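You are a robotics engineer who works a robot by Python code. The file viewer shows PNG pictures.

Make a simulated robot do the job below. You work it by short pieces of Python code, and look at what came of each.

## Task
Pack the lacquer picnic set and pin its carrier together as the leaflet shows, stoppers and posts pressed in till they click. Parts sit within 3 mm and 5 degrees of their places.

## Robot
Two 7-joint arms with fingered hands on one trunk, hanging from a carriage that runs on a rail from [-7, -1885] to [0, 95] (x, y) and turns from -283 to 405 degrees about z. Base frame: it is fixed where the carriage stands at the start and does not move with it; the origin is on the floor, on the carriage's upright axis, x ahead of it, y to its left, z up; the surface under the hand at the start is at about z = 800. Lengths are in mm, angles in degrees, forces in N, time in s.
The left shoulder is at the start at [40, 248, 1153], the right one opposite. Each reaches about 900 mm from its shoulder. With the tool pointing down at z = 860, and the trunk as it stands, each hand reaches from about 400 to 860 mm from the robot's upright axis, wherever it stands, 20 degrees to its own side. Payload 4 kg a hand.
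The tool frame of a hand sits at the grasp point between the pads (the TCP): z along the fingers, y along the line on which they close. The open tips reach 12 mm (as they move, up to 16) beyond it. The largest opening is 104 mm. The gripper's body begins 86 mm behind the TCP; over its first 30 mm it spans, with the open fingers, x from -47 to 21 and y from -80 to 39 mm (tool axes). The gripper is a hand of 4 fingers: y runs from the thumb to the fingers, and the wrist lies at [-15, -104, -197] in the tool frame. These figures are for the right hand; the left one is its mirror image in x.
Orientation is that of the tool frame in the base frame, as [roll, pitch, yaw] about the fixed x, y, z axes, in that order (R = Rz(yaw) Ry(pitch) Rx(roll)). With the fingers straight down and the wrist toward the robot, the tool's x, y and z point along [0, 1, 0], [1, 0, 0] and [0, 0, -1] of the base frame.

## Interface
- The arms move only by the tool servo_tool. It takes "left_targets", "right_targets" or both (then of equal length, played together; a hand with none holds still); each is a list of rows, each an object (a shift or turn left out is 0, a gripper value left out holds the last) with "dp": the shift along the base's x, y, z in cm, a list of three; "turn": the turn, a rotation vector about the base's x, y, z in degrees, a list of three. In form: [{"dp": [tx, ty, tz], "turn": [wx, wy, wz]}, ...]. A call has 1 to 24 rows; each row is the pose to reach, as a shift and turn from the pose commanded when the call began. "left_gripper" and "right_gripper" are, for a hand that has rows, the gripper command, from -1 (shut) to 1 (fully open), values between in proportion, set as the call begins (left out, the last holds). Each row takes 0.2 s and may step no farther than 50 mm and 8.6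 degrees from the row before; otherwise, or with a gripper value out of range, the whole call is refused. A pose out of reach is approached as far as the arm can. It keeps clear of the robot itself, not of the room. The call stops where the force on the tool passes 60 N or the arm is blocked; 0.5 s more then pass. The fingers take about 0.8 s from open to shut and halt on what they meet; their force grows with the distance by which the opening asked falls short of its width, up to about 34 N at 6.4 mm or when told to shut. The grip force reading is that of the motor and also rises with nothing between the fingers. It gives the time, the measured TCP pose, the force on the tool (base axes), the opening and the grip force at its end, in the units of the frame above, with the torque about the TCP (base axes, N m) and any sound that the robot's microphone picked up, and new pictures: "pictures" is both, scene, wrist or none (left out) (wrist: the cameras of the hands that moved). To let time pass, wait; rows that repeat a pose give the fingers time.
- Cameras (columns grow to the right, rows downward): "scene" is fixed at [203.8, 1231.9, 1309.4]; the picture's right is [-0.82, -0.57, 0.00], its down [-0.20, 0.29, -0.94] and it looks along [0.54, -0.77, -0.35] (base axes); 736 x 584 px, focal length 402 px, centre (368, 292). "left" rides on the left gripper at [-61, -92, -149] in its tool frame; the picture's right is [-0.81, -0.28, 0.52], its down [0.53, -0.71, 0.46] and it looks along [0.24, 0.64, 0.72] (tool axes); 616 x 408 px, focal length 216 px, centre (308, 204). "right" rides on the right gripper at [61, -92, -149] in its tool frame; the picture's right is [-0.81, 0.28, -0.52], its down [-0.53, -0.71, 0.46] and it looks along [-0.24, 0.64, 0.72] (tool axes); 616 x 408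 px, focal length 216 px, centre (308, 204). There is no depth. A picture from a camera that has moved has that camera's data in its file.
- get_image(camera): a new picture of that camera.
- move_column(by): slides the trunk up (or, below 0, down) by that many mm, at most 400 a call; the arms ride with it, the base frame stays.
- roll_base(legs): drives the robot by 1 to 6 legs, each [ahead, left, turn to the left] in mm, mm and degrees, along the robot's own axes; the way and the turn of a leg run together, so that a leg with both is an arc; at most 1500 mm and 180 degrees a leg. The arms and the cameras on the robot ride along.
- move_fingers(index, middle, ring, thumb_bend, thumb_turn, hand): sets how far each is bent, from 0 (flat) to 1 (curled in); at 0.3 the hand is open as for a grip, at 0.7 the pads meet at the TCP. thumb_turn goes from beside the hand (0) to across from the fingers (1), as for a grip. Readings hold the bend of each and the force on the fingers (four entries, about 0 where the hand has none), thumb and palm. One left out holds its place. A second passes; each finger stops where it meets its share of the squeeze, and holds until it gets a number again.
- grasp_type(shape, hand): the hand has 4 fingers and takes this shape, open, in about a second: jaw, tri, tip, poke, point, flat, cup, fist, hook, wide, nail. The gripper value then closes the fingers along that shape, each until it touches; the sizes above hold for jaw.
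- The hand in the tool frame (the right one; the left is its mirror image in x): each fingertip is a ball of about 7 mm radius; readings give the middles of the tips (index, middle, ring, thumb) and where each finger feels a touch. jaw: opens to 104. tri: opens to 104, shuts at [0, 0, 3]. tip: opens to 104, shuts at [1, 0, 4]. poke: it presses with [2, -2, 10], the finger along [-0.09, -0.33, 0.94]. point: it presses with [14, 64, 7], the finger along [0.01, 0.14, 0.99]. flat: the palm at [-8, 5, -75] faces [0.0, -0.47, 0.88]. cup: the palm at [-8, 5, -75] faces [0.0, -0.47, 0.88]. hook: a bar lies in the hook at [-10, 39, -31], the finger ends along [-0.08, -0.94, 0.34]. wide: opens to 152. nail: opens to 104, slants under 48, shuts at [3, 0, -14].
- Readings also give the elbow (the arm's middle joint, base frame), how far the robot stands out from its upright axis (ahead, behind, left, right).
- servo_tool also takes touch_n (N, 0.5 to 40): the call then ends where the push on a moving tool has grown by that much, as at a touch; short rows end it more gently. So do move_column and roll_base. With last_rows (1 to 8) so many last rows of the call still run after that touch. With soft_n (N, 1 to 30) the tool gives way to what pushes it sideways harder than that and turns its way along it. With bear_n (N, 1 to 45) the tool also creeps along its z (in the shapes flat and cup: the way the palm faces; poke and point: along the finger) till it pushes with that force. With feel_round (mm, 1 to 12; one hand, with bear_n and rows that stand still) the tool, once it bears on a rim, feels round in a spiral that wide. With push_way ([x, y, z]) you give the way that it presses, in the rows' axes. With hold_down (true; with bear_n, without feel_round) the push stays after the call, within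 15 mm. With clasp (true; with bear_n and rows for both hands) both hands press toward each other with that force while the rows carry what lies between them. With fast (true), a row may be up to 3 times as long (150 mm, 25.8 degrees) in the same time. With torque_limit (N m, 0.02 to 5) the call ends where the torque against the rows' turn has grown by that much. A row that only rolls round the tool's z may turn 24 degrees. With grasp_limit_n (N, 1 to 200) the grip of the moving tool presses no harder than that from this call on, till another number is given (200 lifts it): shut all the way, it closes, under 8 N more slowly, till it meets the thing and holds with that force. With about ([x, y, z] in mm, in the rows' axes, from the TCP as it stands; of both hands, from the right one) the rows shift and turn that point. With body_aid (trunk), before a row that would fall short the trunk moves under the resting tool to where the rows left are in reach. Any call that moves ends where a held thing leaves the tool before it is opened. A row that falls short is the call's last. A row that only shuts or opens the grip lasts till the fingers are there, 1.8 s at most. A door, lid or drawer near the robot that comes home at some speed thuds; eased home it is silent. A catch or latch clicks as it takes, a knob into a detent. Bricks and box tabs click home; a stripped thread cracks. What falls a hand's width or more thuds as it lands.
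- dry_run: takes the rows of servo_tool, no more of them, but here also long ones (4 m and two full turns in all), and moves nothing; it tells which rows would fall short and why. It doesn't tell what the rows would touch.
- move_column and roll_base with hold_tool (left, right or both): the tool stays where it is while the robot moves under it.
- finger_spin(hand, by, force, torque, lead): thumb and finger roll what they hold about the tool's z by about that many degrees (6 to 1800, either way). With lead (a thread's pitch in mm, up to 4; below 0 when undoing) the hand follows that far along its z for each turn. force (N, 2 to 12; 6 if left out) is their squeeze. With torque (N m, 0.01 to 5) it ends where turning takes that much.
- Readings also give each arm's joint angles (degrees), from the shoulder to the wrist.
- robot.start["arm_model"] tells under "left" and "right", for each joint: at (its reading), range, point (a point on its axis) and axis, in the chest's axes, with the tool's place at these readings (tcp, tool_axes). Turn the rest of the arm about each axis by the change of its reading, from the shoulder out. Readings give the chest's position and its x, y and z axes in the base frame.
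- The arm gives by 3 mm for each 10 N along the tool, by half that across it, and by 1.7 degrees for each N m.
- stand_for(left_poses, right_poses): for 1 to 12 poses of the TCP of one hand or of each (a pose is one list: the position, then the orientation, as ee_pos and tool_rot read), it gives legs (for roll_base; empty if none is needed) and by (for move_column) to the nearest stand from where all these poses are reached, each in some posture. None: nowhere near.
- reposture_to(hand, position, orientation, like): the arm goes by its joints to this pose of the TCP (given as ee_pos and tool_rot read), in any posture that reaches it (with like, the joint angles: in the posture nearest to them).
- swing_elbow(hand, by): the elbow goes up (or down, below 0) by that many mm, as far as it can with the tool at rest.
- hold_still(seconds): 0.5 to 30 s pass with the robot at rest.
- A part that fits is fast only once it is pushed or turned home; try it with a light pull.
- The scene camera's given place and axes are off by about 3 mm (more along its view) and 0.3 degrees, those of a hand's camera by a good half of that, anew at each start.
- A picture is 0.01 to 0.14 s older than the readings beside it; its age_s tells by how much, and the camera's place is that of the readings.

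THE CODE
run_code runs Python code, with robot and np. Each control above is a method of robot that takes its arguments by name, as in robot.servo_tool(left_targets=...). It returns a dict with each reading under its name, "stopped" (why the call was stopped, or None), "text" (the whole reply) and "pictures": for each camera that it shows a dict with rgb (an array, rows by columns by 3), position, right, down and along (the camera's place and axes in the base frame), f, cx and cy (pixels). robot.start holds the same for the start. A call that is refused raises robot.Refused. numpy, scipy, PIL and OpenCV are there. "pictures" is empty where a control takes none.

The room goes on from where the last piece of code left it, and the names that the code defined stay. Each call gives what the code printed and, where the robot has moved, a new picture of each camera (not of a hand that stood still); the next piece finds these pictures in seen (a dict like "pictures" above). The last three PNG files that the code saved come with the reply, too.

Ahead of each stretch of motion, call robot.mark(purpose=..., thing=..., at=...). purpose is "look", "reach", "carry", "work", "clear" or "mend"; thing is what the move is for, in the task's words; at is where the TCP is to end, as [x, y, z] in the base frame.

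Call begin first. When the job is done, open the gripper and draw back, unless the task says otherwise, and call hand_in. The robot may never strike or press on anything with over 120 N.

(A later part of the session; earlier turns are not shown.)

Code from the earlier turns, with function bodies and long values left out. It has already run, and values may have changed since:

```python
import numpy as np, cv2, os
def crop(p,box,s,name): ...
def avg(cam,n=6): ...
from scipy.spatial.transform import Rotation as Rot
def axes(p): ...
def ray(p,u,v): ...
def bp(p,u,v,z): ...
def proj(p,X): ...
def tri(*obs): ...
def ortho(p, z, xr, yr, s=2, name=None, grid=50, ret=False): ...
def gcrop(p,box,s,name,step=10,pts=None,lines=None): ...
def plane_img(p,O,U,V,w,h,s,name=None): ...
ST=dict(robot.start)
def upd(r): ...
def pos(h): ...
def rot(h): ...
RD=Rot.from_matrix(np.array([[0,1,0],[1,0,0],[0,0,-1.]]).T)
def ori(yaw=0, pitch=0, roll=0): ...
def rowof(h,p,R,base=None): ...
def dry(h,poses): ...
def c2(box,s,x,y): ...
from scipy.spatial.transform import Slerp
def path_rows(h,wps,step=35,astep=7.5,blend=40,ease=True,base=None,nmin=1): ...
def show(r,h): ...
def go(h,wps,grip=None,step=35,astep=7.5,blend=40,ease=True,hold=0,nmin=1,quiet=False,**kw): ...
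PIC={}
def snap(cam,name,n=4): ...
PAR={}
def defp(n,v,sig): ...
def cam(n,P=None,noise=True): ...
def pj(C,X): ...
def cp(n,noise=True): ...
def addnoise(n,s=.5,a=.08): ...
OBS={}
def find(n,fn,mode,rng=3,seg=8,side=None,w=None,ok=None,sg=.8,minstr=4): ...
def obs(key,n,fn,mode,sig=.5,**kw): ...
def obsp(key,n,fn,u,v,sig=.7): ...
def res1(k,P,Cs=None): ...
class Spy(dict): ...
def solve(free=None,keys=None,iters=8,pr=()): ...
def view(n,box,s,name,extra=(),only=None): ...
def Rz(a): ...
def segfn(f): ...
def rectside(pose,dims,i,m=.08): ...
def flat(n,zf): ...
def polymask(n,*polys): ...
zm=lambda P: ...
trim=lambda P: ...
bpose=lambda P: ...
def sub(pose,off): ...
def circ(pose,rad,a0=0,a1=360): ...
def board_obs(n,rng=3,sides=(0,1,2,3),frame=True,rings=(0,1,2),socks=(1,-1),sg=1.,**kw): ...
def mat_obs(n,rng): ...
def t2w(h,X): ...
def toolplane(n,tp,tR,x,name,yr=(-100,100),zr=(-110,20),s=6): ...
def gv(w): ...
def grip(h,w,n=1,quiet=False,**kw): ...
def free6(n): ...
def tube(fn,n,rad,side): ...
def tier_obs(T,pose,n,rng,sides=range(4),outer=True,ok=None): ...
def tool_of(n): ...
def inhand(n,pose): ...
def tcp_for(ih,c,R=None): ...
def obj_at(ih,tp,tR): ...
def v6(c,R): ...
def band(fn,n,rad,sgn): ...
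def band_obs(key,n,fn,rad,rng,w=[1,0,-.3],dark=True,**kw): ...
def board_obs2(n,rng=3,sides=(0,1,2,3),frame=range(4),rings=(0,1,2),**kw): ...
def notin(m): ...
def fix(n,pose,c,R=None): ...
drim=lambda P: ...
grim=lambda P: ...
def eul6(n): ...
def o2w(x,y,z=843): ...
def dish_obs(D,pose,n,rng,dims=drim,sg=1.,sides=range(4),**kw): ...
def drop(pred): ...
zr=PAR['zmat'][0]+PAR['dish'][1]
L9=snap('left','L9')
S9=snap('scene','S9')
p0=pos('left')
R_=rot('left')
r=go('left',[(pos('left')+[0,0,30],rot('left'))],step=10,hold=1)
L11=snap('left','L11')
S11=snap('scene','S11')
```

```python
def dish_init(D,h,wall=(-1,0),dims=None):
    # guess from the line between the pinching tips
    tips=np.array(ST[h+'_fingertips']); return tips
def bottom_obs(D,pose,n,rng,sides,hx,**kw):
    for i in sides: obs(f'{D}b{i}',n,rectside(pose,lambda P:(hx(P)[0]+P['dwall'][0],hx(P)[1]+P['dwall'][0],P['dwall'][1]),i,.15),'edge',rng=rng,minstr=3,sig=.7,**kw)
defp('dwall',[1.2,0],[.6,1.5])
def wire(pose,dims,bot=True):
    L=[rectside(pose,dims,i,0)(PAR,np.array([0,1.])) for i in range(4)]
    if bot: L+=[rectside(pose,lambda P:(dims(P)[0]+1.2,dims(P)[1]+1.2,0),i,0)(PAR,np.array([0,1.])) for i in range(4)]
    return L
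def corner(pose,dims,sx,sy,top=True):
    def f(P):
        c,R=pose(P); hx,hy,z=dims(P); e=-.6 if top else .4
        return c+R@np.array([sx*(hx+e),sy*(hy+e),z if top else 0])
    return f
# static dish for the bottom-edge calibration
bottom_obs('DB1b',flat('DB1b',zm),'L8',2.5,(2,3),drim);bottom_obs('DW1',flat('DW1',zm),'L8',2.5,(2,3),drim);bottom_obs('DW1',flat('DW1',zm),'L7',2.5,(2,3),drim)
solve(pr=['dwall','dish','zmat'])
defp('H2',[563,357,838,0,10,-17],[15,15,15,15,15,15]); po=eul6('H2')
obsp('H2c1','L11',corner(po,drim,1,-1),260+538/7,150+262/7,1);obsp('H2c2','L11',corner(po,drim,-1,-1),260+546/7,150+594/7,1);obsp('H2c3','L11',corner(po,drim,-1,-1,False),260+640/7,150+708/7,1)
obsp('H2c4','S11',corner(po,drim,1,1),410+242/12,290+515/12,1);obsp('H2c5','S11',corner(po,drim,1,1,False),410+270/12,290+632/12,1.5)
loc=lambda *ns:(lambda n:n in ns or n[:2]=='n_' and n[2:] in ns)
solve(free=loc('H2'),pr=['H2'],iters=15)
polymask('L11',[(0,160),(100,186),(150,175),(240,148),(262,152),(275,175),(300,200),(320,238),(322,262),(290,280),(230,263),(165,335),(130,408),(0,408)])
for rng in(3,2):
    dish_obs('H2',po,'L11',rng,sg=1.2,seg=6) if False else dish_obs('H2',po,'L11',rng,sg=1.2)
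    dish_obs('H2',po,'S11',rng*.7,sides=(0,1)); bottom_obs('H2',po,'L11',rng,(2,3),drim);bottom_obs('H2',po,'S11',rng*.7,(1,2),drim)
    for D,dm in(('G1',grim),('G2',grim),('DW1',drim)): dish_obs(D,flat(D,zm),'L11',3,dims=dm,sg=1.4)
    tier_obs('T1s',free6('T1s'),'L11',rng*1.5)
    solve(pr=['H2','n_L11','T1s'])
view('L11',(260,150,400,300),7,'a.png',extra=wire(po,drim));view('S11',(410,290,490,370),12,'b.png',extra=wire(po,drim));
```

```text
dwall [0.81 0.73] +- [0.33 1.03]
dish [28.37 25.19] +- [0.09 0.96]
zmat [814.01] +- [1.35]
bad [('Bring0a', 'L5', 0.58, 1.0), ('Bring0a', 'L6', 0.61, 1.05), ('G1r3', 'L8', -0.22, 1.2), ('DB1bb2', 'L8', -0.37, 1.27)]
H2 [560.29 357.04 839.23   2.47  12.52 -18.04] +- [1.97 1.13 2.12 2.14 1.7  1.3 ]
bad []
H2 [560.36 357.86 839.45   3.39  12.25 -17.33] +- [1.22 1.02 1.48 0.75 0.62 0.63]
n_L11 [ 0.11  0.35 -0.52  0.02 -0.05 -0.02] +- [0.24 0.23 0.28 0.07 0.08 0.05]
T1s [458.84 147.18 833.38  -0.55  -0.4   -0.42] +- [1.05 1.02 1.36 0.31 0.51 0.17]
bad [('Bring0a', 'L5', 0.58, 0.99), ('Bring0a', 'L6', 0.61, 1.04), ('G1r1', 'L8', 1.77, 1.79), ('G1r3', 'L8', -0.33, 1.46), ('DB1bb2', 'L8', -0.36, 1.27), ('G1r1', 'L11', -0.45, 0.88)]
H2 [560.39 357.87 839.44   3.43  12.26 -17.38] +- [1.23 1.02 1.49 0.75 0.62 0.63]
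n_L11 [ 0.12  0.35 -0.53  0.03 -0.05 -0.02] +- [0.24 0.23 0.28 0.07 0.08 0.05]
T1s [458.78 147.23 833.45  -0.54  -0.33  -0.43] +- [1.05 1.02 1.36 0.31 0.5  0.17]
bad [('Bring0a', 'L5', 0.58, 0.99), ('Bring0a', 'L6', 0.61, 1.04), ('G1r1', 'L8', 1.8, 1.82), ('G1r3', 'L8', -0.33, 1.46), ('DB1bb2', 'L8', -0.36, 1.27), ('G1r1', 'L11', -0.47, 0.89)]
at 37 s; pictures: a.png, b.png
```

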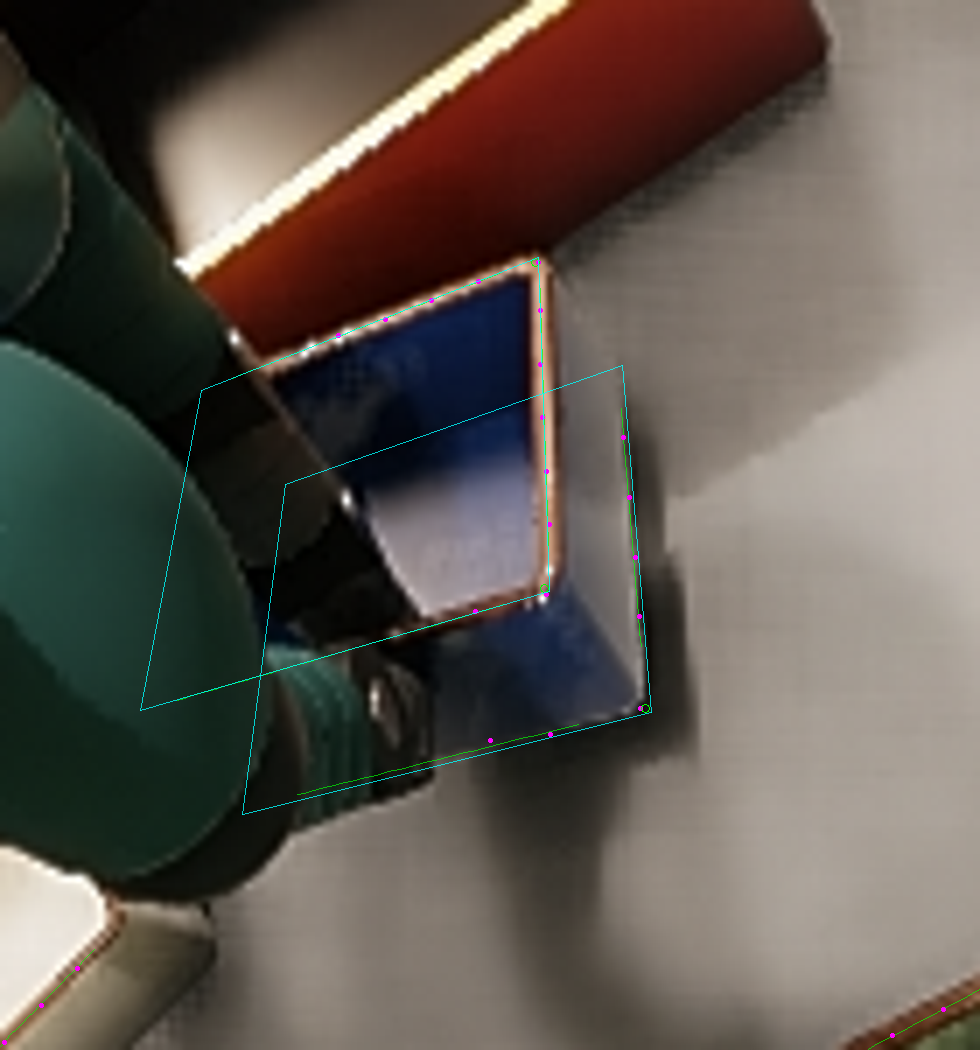

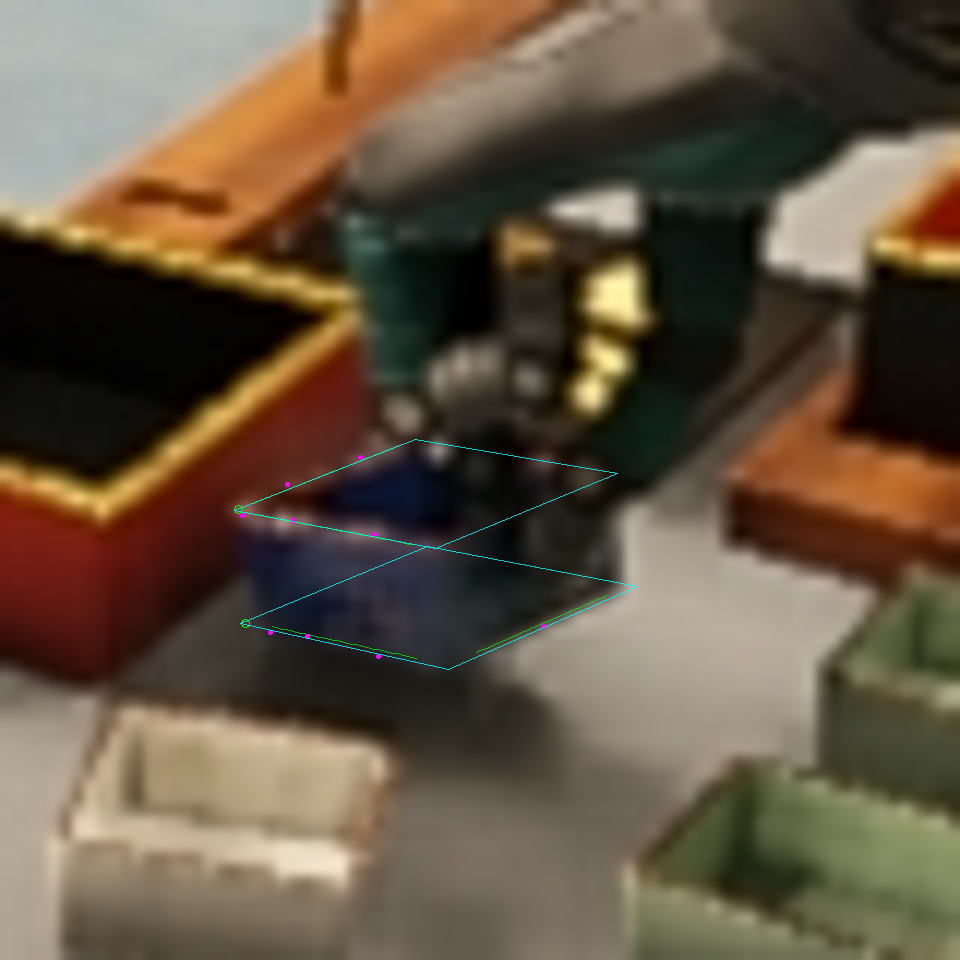

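```python
TC=np.array([458.7,147.8,845.]);ZRIM=882.5
ih=inhand('L11',po)
slot=TC+[30.3,30.3,0]
p,R=fix('L11',po,slot+[-1,-1,43]); print(p,(R*RD.inv()).as_rotvec(degrees=True))
robot.mark(purpose='carry',thing='blue dish',at=(p-[0,0,43]).tolist())
Rm=Slerp([0,1],Rot.concatenate([rot('left'),R]))(.4)
r=go('left',[((525,335,930),Rm),(p+[0,0,22],R),(p,R)],step=30,blend=30); print(r['left_fingertips'])
def held_dish(tag,ih,dims=drim,mask=None,scene=True,bs=(2,3),sbs=(1,2),srs=(0,1),pr=(),board=True,tierpose=None,rngs=(4,2.5,2)):
    n='L'+tag; snap('left',n); snap('scene','S'+tag); H='H'+tag
    PIC[n]['mask']=PIC[mask]['mask']
    c,R=obj_at(ih,pos('left'),rot('left')); defp(H,v6(c,R),[4,4,4,4,4,4]); po=free6(H)
    hull=cv2.convexHull(pj(cam(n),np.vstack(wire(po,dims))).astype(np.int32)); dm=cv2.dilate(cv2.fillPoly(np.zeros((408,616),np.uint8),[hull],1),np.ones((9,9),np.uint8))>0
    for rng in rngs:
        dish_obs(H,po,n,rng,dims=dims,sg=1.2); bottom_obs(H,po,n,rng,bs,dims)
        if scene: dish_obs(H,po,'S'+tag,rng*.6,dims=dims,sides=srs)
        tier_obs(tierpose or 'T1s',free6(tierpose or 'T1s'),n,rng+1,ok=notin(dm))
        if board: board_obs2(n,rng+1,sides=(),frame=(),rings=(0,1,2),ok=notin(dm|tier_sil(n,tierpose or 'T1s')))
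        solve(free=loc(H,n),pr=[H,'n_'+n] if rng==rngs[-1] else [],keys=[k for k in OBS if k[1] in(n,'S'+tag)])
    view(n,(200,100,500,380),4.6,'a.png',extra=wire(po,dims));view('S'+tag,(460,250,570,350),10,'b.png',extra=wire(po,dims))
    return n,po
def tier_sil(n,T):
    c,R=free6(T)(PAR); X=np.array([c+R@np.array([a*68,b*68,z]) for a in(-1,1) for b in(-1,1) for z in(832-c[2],50)])
    hull=cv2.convexHull(pj(cam(n),X).astype(np.int32)); return cv2.dilate(cv2.fillPoly(np.zeros((408,616),np.uint8),[hull],1),np.ones((7,7),np.uint8))>0
n,po=held_dish('12',ih,mask='L11')
```

```text
[459.9 177.3 908.9] [ -1.4 -12.8  15.6]
left pos [460.4 178.3 907.5] rot [ -1.3 -12.7  15.7] F [-0.2, 0.1, -1.3] T [0.01, 0.02, 0.02] w 0.1 ff [23.8, 0.0, 0.0, 0.0, 23.9, 0.0] stop None t 39.3
   > left_touch: [[-1.0, 3.2, 3.6], -, -, [-0.3, -0.4, 2.9]]
[[-1.7, 5.5, 3.9], [9.1, -3.1, -56.6], [24.3, -3.2, -66.5], [0.4, -4.7, 2.3]]
bad [('H12r3', 'L12', 0.69, 1.86), ('T1sout1', 'L12', -1.15, 1.36), ('Bring0a', 'L12', 0.48, 1.09)]
bad [('H12r3', 'L12', -0.43, 0.92), ('T1sout1', 'L12', -1.11, 1.3), ('Bring0a', 'L12', 0.48, 1.07)]
H12 [489.66 179.   886.33   2.83   1.11   2.45] +- [0.94 0.56 0.78 0.76 0.68 0.76]
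n_L12 [ 0.83  0.12 -0.47 -0.18 -0.01 -0.08] +- [0.09 0.09 0.21 0.05 0.06 0.04]
bad [('T1sout1', 'L12', -1.13, 1.33), ('Bring0a', 'L12', 0.49, 1.08)]
at 39 s; pictures: scene, left, a.png, b.png
```

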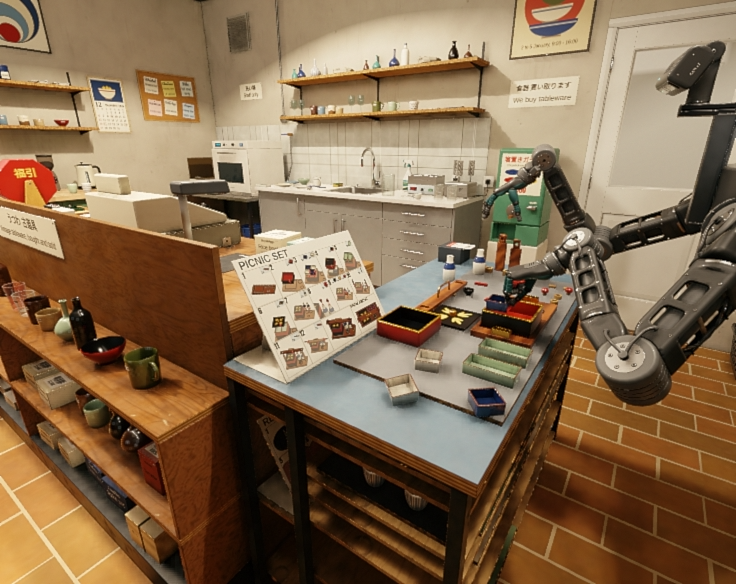

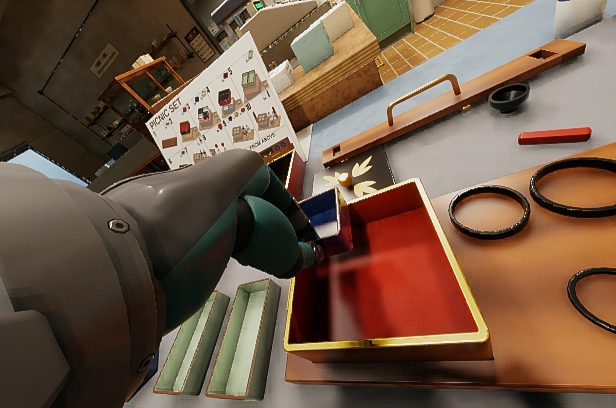

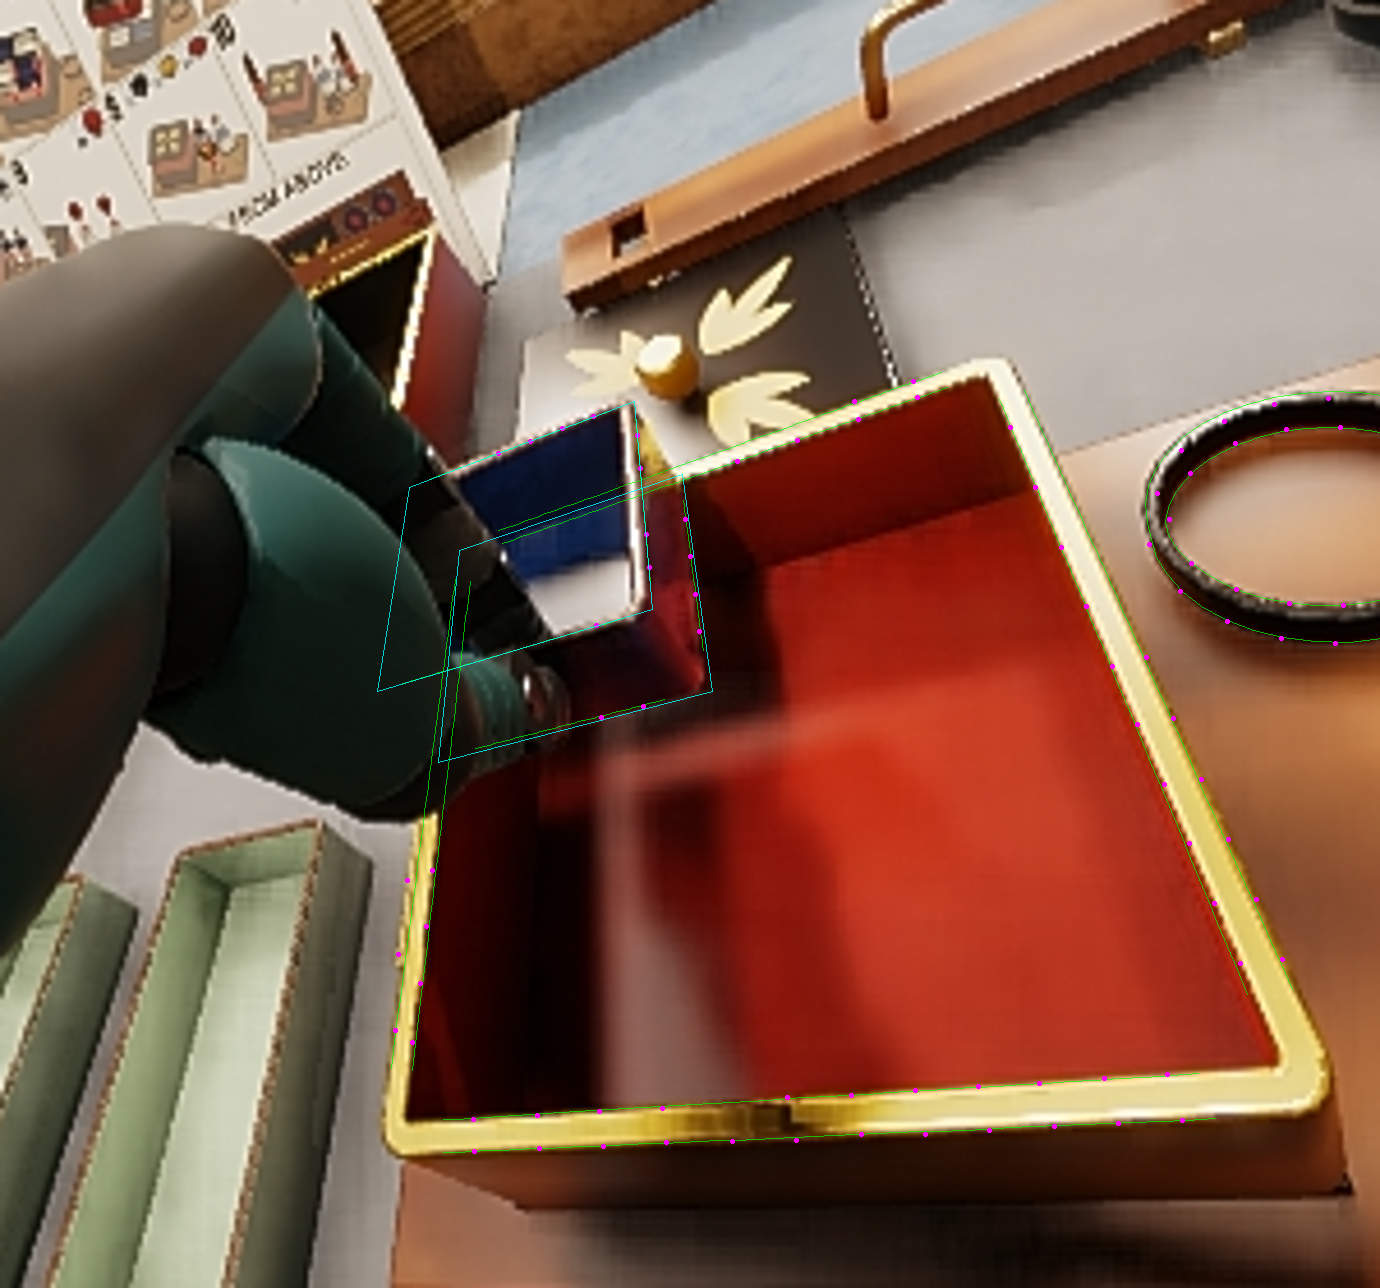

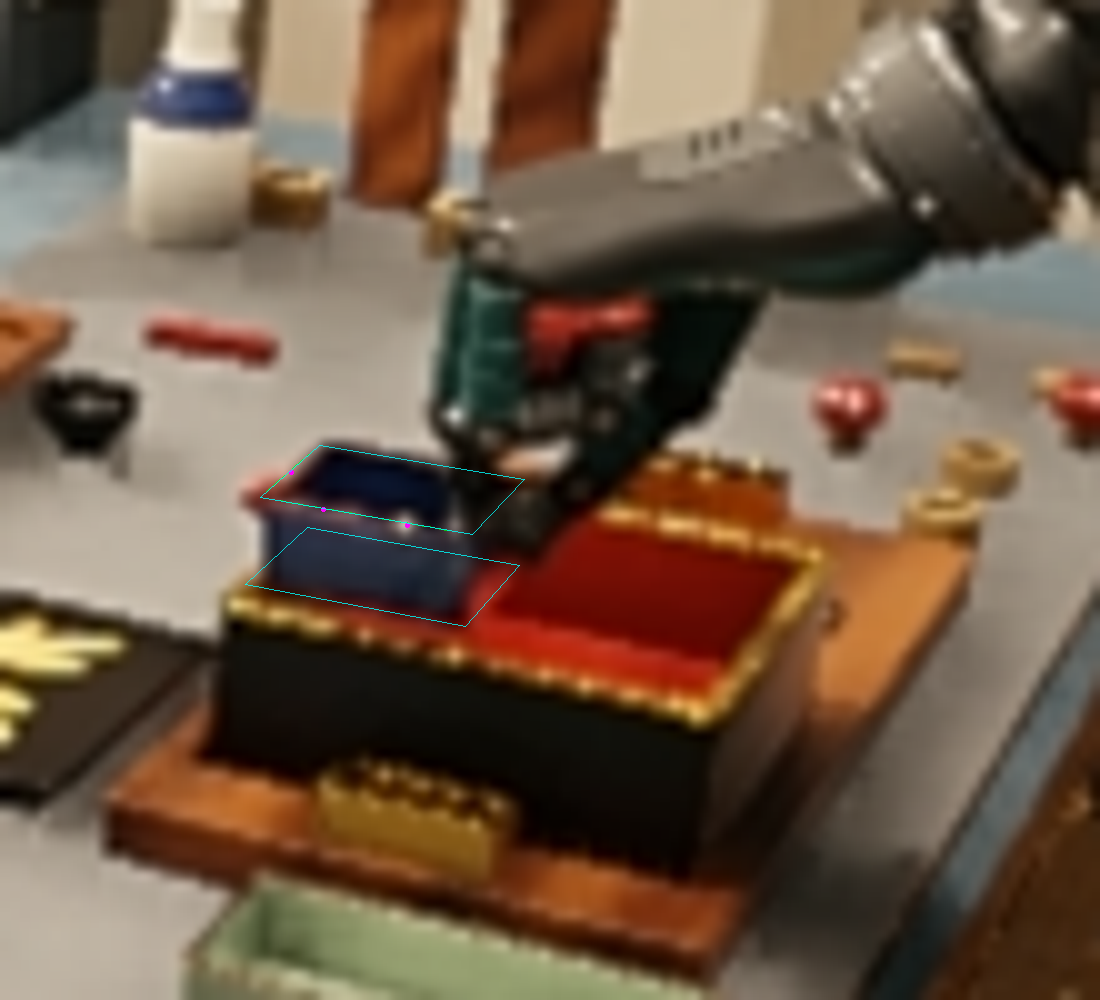

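```python
DCOL='blue'
def dish_obs(D,pose,n,rng,dims=drim,sg=1.,sides=range(4),col=None,**kw):
    col=col or DCOL
    for i in sides:
        if col=='blue': obs(f'{D}r{i}',n,rectside(pose,dims,i,.1),'ridge',rng=rng,sg=sg,w=[.4,.8,-.3],minstr=2,seg=7,**kw)
        elif col=='red': obs(f'{D}r{i}',n,rectside(pose,dims,i,.1),'ridge',rng=rng,sg=sg,w=[1,-1,0],minstr=.8,seg=8,**kw)
        else: obs(f'{D}r{i}',n,rectside(pose,dims,i,.1),'valley',rng=rng,sg=sg,w=[-.3,.5,.8],minstr=2,seg=7,**kw)
def refit(tag,ih=None,dims=drim,bs=(2,3),srs=(0,1),rngs=(4,2.5,2),box=(270,160,390,280)):
    n='L'+tag;H='H'+tag;po=free6(H)
    if ih: PAR[H][:]=v6(*obj_at(ih,*tool_of(n)))
    for rng in rngs:
        dish_obs(H,po,n,rng,dims=dims,sg=1.2); bottom_obs(H,po,n,min(rng,2.5),bs,dims); dish_obs(H,po,'S'+tag,rng*.6,dims=dims,sides=srs)
        solve(free=loc(H,n),pr=[H,'n_'+n] if rng==rngs[-1] else [],keys=[k for k in OBS if k[1] in(n,'S'+tag)])
    view(n,box,1100/(box[2]-box[0]),'a.png',extra=wire(po,dims));view('S'+tag,(460,250,570,350),10,'b.png',extra=wire(po,dims))
refit('12',ih)
solve(pr=['H12','T1s','B','frame','c_left','c_scene','n_L12'])
```

```text
bad [('H12r0', 'S12', -0.83, 0.83), ('T1sout1', 'L12', -1.15, 1.35), ('Bring0a', 'L12', 0.48, 1.07)]
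bad [('H12r0', 'S12', -0.83, 0.83), ('T1sout1', 'L12', -1.15, 1.35), ('Bring0a', 'L12', 0.48, 1.07)]
H12 [488.68 177.82 887.85  -1.27   0.61   2.39] +- [0.95 0.57 0.76 0.74 0.67 0.77]
n_L12 [ 0.83  0.11 -0.45 -0.18 -0.01 -0.08] +- [0.09 0.09 0.21 0.05 0.06 0.04]
bad [('H12r0', 'S12', -0.81, 0.81), ('T1sout1', 'L12', -1.15, 1.35), ('Bring0a', 'L12', 0.49, 1.07)]
H12 [488.62 177.31 887.23  -1.03   0.59   2.44] +- [1.26 1.02 1.36 0.79 0.68 0.78]
T1s [458.06 146.59 833.55  -0.36   0.04  -0.28] +- [0.85 0.87 1.21 0.27 0.25 0.11]
B [458.43  81.52   0.   832.74] +- [0.86 0.82 0.06 1.15]
frame [65.81 64.65  2.32] +- [0.26 0.16 0.48]
c_left [ 0.84 -0.96 -0.95  0.05 -0.17 -0.05  0.    0.  ] +- [0.82 0.9  1.04 0.05 0.05 0.05 0.   0.  ]
c_scene [ 4.27 -0.4  -2.59  0.17  0.18  0.06  0.    0.  ] +- [1.64 1.73 2.   0.09 0.08 0.07 0.   0.  ]
n_L12 [ 0.43 -0.05 -0.24 -0.04 -0.03 -0.04] +- [0.34 0.29 0.33 0.07 0.07 0.06]
bad [('Bring0a', 'L5', 0.59, 0.98), ('Bring0a', 'L6', 0.62, 1.02), ('G1r1', 'L8', 1.74, 1.76), ('G1r3', 'L8', -0.29, 1.45), ('DB1bb2', 'L8', -0.32, 1.26), ('G1r1', 'L11', -0.49, 0.9), ('Bring0a', 'L12', 0.5, 1.06)]
at 39 s; pictures: a.png, b.png
```

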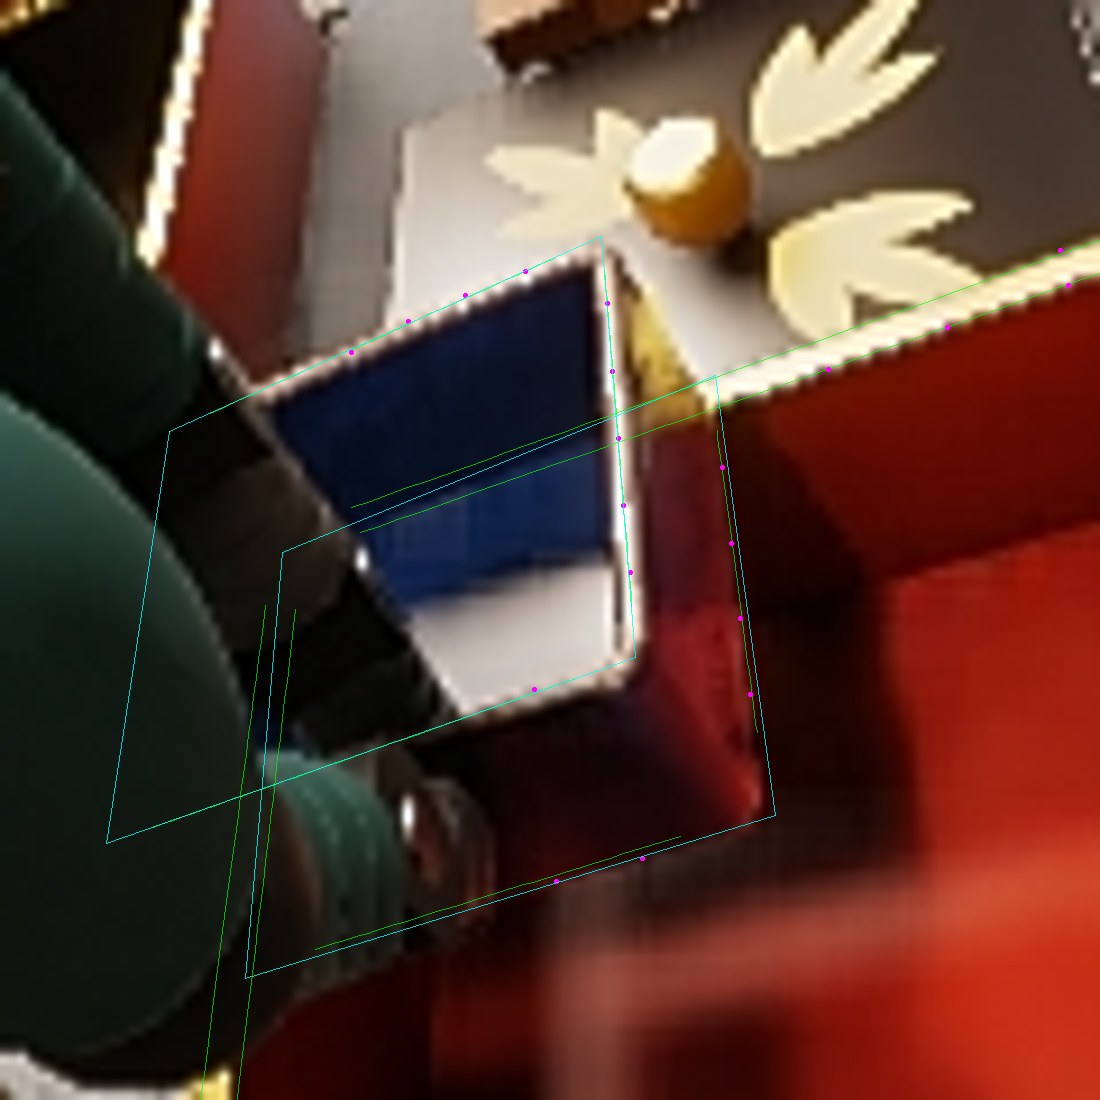

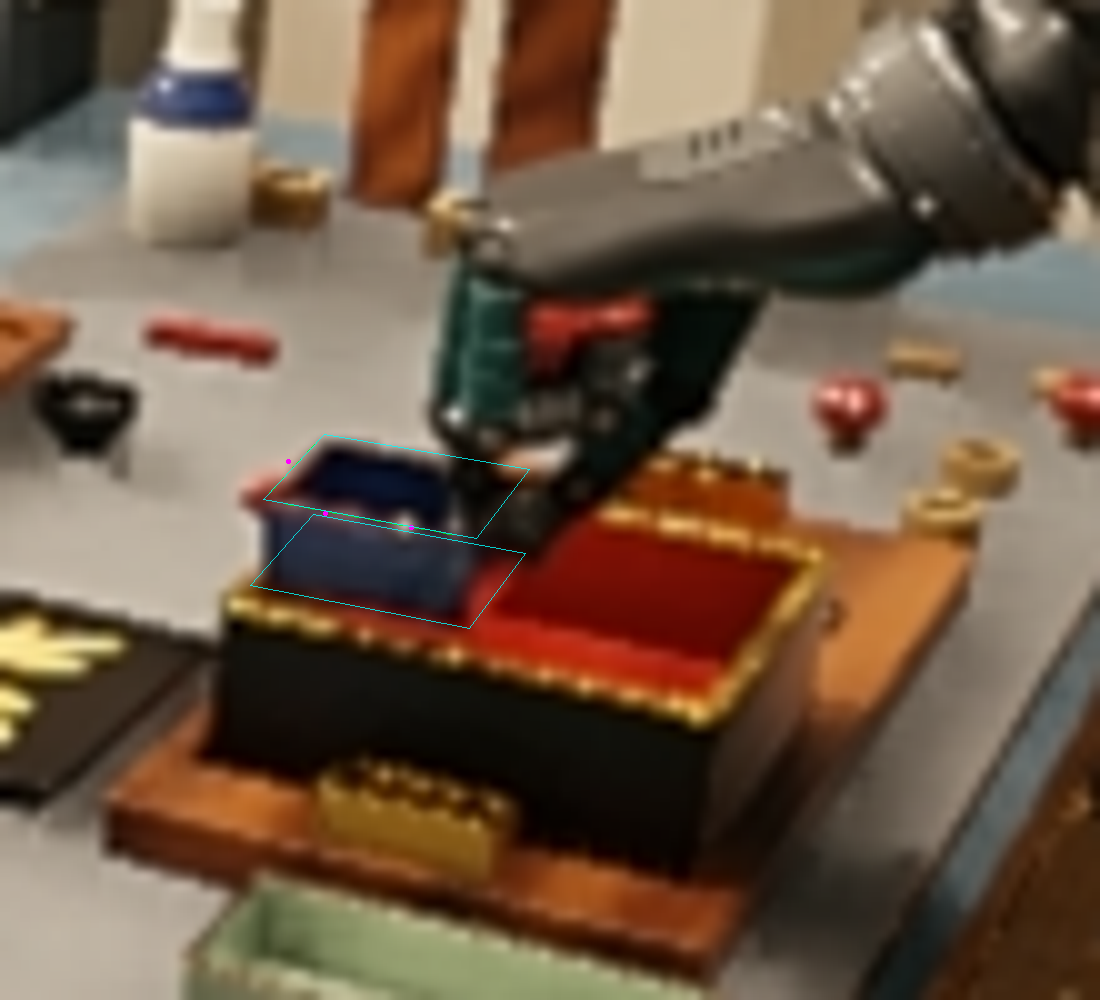

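```python
def tier_top(T='T1s'):
    c,R=free6(T)(PAR); return c+R@np.array([0,0,PAR['tier'][1]])
TC=tier_top(); TC[2]=845; print(TC)
slot=TC+[30.6,30.6,0]
p,R=fix('L12',free6('H12'),slot); print(p,(R*RD.inv()).as_rotvec(degrees=True))
r=go('left',[(p+[-1.5,-1.5,37],R),(p+[-1,-1,20],R),(p+[0,0,6],R),(p-[0,0,5],R)],step=6,astep=2,blend=3,touch_n=2.5); print(r['left_fingertips'])
L13=snap('left','L13')
crop(L13,(250,130,480,360),5,'a.png')
```

```text
[458.1 146.9 845. ]
[460.3 179.3 865. ] [ -0.6 -13.4  13.1]
left pos [461.  178.2 865. ] rot [ -0.9 -13.2  13.4] F [-0.2, -0.3, 0.7] T [0.0, -0.03, 0.02] w 0.1 ff [24.4, 0.1, 0.0, 0.1, 24.5, 0.1] stop stopped in row 10 (left hand): the force on the tool changed by as much as was asked; the commanded pose now lies on the row's line, as far along as the tool got t 42.1
   > left_touch: [[-0.9, 4.0, 3.3], -, -, [-0.7, -0.5, 2.9]]
[[-1.7, 5.5, 3.9], [9.1, -3.1, -56.6], [24.3, -3.2, -66.5], [0.4, -4.7, 2.3]]
at 42 s; pictures: scene, left, a.png
```

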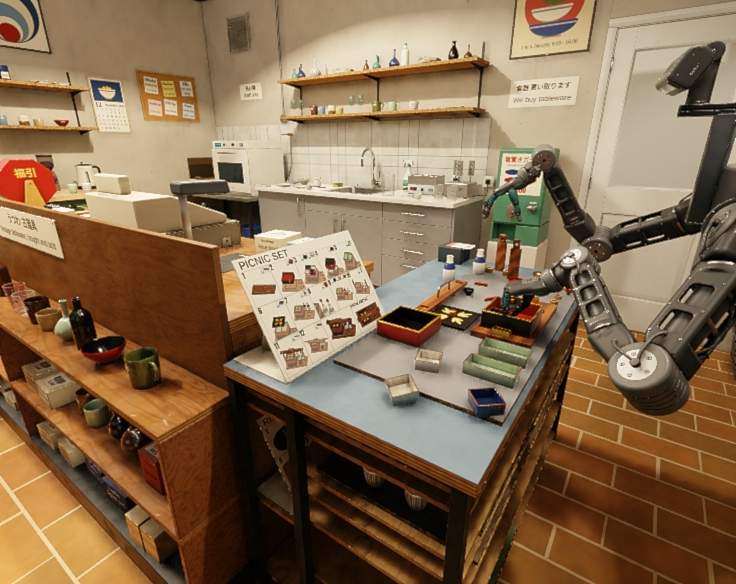

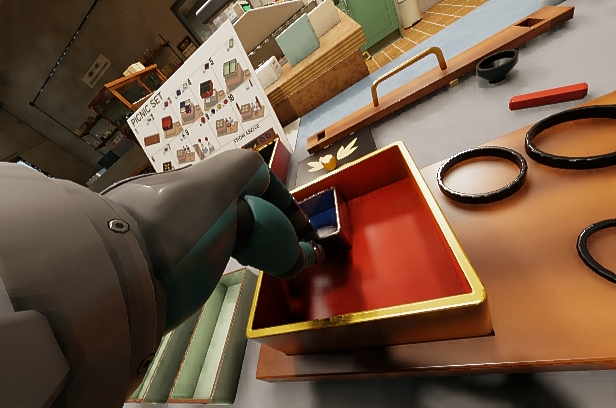

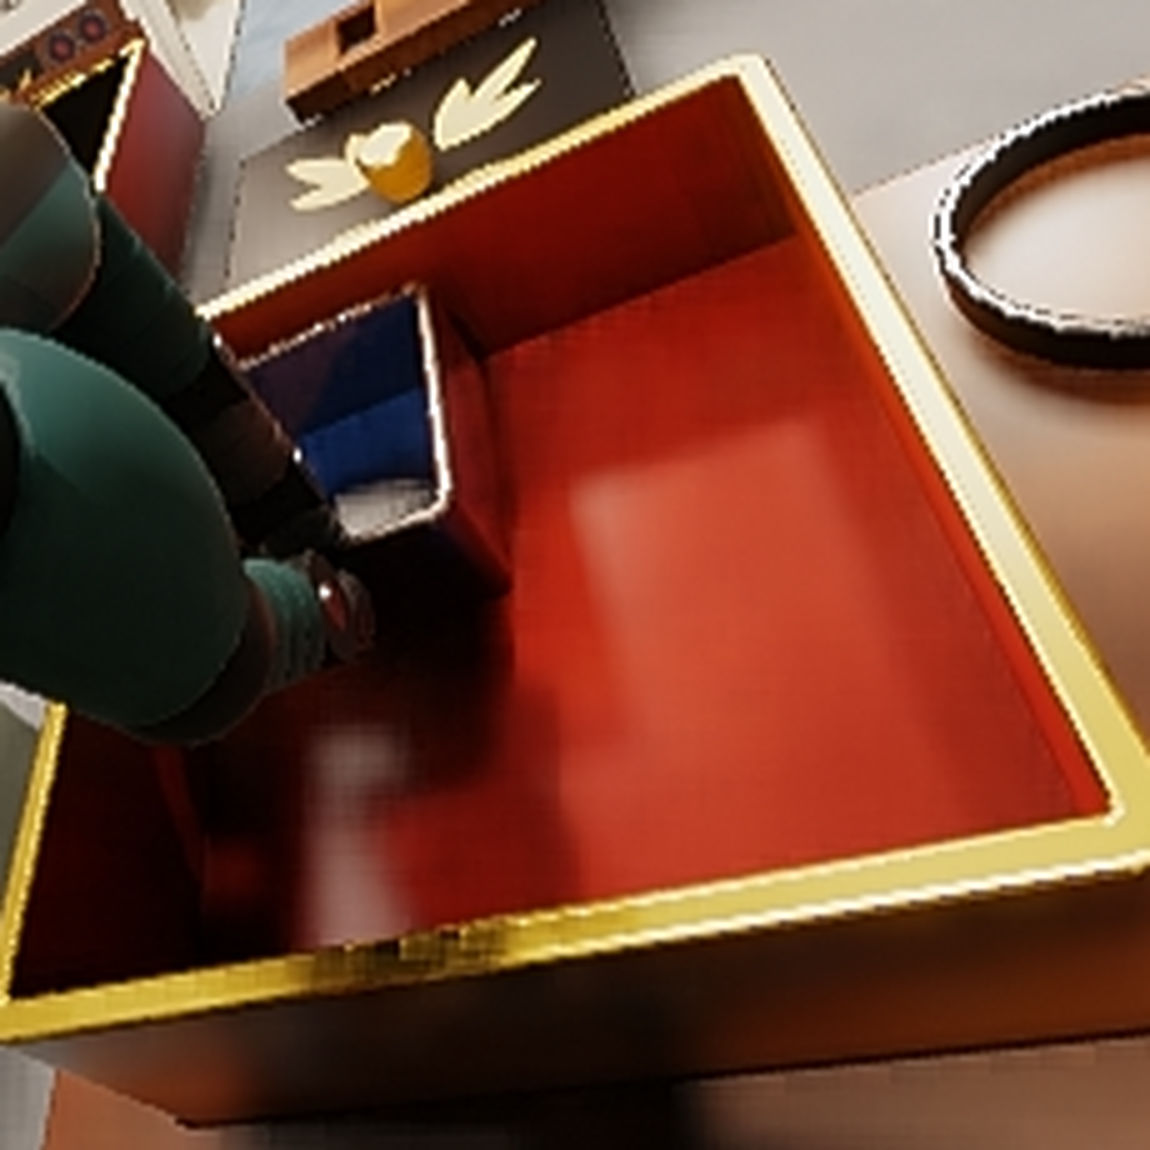

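```python
robot.mark(purpose='clear',thing='blue dish',at=(pos('left')+[0,0,45]).tolist())
r=grip('left',22,1)
def placed(tag,D,c,dims=drim,mask='L11',T='T1s',rngs=(4,2.5),pics=True,yaw=0,sig=(3,3,1,4),zf=None,box=(250,130,480,360),others=()):
    n='L'+tag
    if n not in PIC: snap('left',n); snap('scene','S'+tag)
    if mask: PIC[n]['mask']=PIC[mask]['mask']
    if D not in PAR: defp(D,[*c,yaw],sig)
    po=pl4(D)
    for rng in rngs:
        dish_obs(D,po,n,rng,dims=dims,sg=1.2); tier_obs(T,free6(T),n,rng+1,outer=False)
        solve(free=loc(D,n),pr=[D,'n_'+n] if rng==rngs[-1] else [],keys=[k for k in OBS if k[1]==n or k[0].startswith(D)])
    print('rel',PAR[D][:2]-tier_top(T)[:2])
    if pics: view(n,box,1150/(box[2]-box[0]),'a.png',extra=wire(po,dims,False))
def pl4(D): return lambda P:(P[D][:3],Rz(P[D][3]))
placed('14','P1',slot,mask='L8')
```

```text
left pos [460.9 178.3 864.9] rot [ -0.9 -13.2  13.4] F [0.9, -0.8, 0.1] T [0.01, 0.0, -0.01] w 22.2 ff [0.0, 0.0, 0.1, 0.0, 0.1, 0.0] stop None t 43.4
   > left_mean force: [-0.26, 0.07, 0.24]
   > right_mean force: [0.04, -0.14, -0.08]
   tips [[0.4, 19.1, 4.4], [8.4, -3.6, -48.9], [25.2, -6.2, -56.0], [0.2, -19.5, 2.8]] gf 0.1
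bad [('P1r2', 'L14', 0.83, 0.83)]
P1 [489.61 177.28 844.18   2.25] +- [0.97 0.42 0.78 0.84]
n_L14 [-0.22 -0.83  0.96  0.01 -0.05 -0.09] +- [0.13 0.08 0.18 0.08 0.07 0.06]
bad [('P1r2', 'L14', 0.72, 0.97)]
rel [31.5 30.4]
at 43 s; pictures: scene, left, a.png
```

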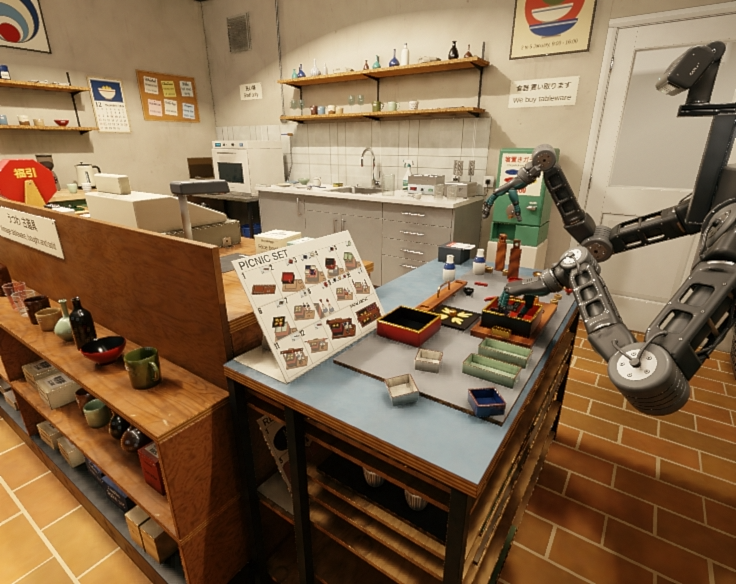

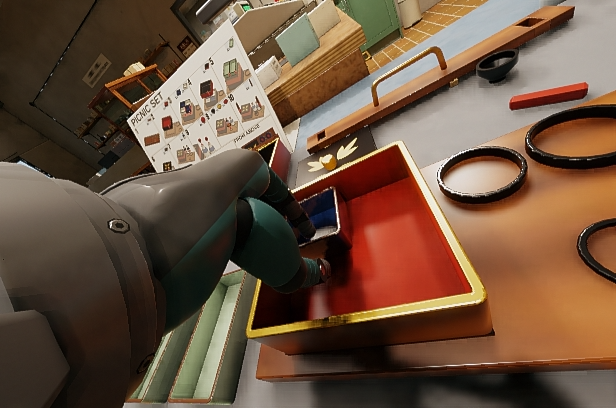

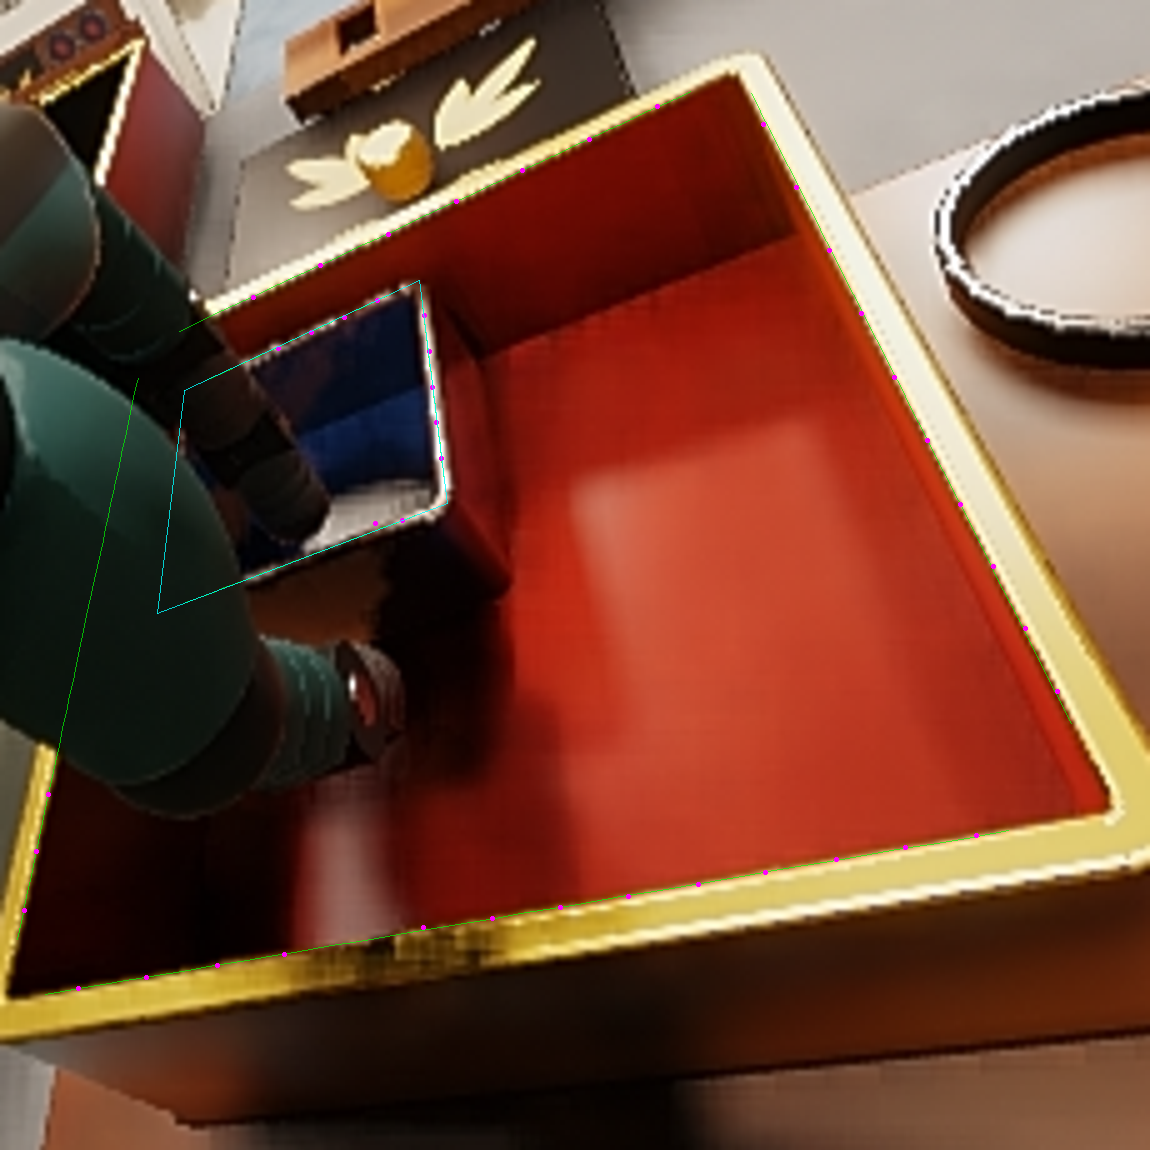

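```python
IHD=inhand('L12',free6('H12')); print(IHD[0],(RD*IHD[1]).as_rotvec(degrees=True))
def dish_grasp_pose(pose,k=0):
    c,R=pose(PAR); return tcp_for(IHD,c,R@Rz(90*k))
def check_dish(tag,D,pose,col,dims=drim,mask='L8',rngs=(5,2.5),scene=True):
    n='L'+tag; snap('left',n); snap('scene','S'+tag); PIC[n]['mask']=PIC[mask]['mask']; old=PAR[D].copy()
    for rng in rngs:
        dish_obs(D,pose,n,rng,dims=dims,sg=1.2,col=col)
        solve(free=loc(D,n),keys=[k for k in OBS if k[1]==n or k[0].startswith(D)],pr=[D,'n_'+n] if rng==rngs[-1] else [])
    print('moved',PAR[D]-old,'pts',sum(len(OBS[k][2]) for k in OBS if k[1]==n))
    view(n,(220,130,450,360),4.5,'a.png',extra=wire(pose,dims,False))
p,R=dish_grasp_pose(flat('DW1',zm)); print(p,(R*RD.inv()).as_rotvec(degrees=True))
p0=pos('left');R_=rot('left')
robot.mark(purpose='reach',thing='white dish',at=p.tolist())
r=go('left',[(p0+[0,0,50],R_),(p+[-10,-30,75],R),(p+[0,0,30],R)],step=32,blend=25)
check_dish('15','DW1',flat('DW1',zm),'white')
```

```text
[-7.2 21.5 25.7] [  0.7  13.4 -13.1]
[533.2 450.  833. ] [  1.1 -13.5  28.5]
left pos [532.6 449.7 862.2] rot [  1.4 -13.7  28.3] F [-0.2, -0.2, -0.1] T [0.0, 0.0, -0.02] w 22.2 ff [0.0, 0.0, 0.0, 0.0, 0.0, 0.1] stop None t 46.5
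bad [('DW1r3', 'L15', -0.07, 1.01)]
DW1 [560.6  455.82  15.44] +- [0.06 0.07 0.22]
n_L15 [ 0.26 -0.44 -0.19 -0.01  0.01 -0.  ] +- [0.32 0.29 0.37 0.08 0.08 0.08]
bad [('DW1r3', 'L15', -0.06, 1.02)]
moved [-0.   0.  -0.1] pts 13
at 46 s; pictures: scene, left, a.png
```

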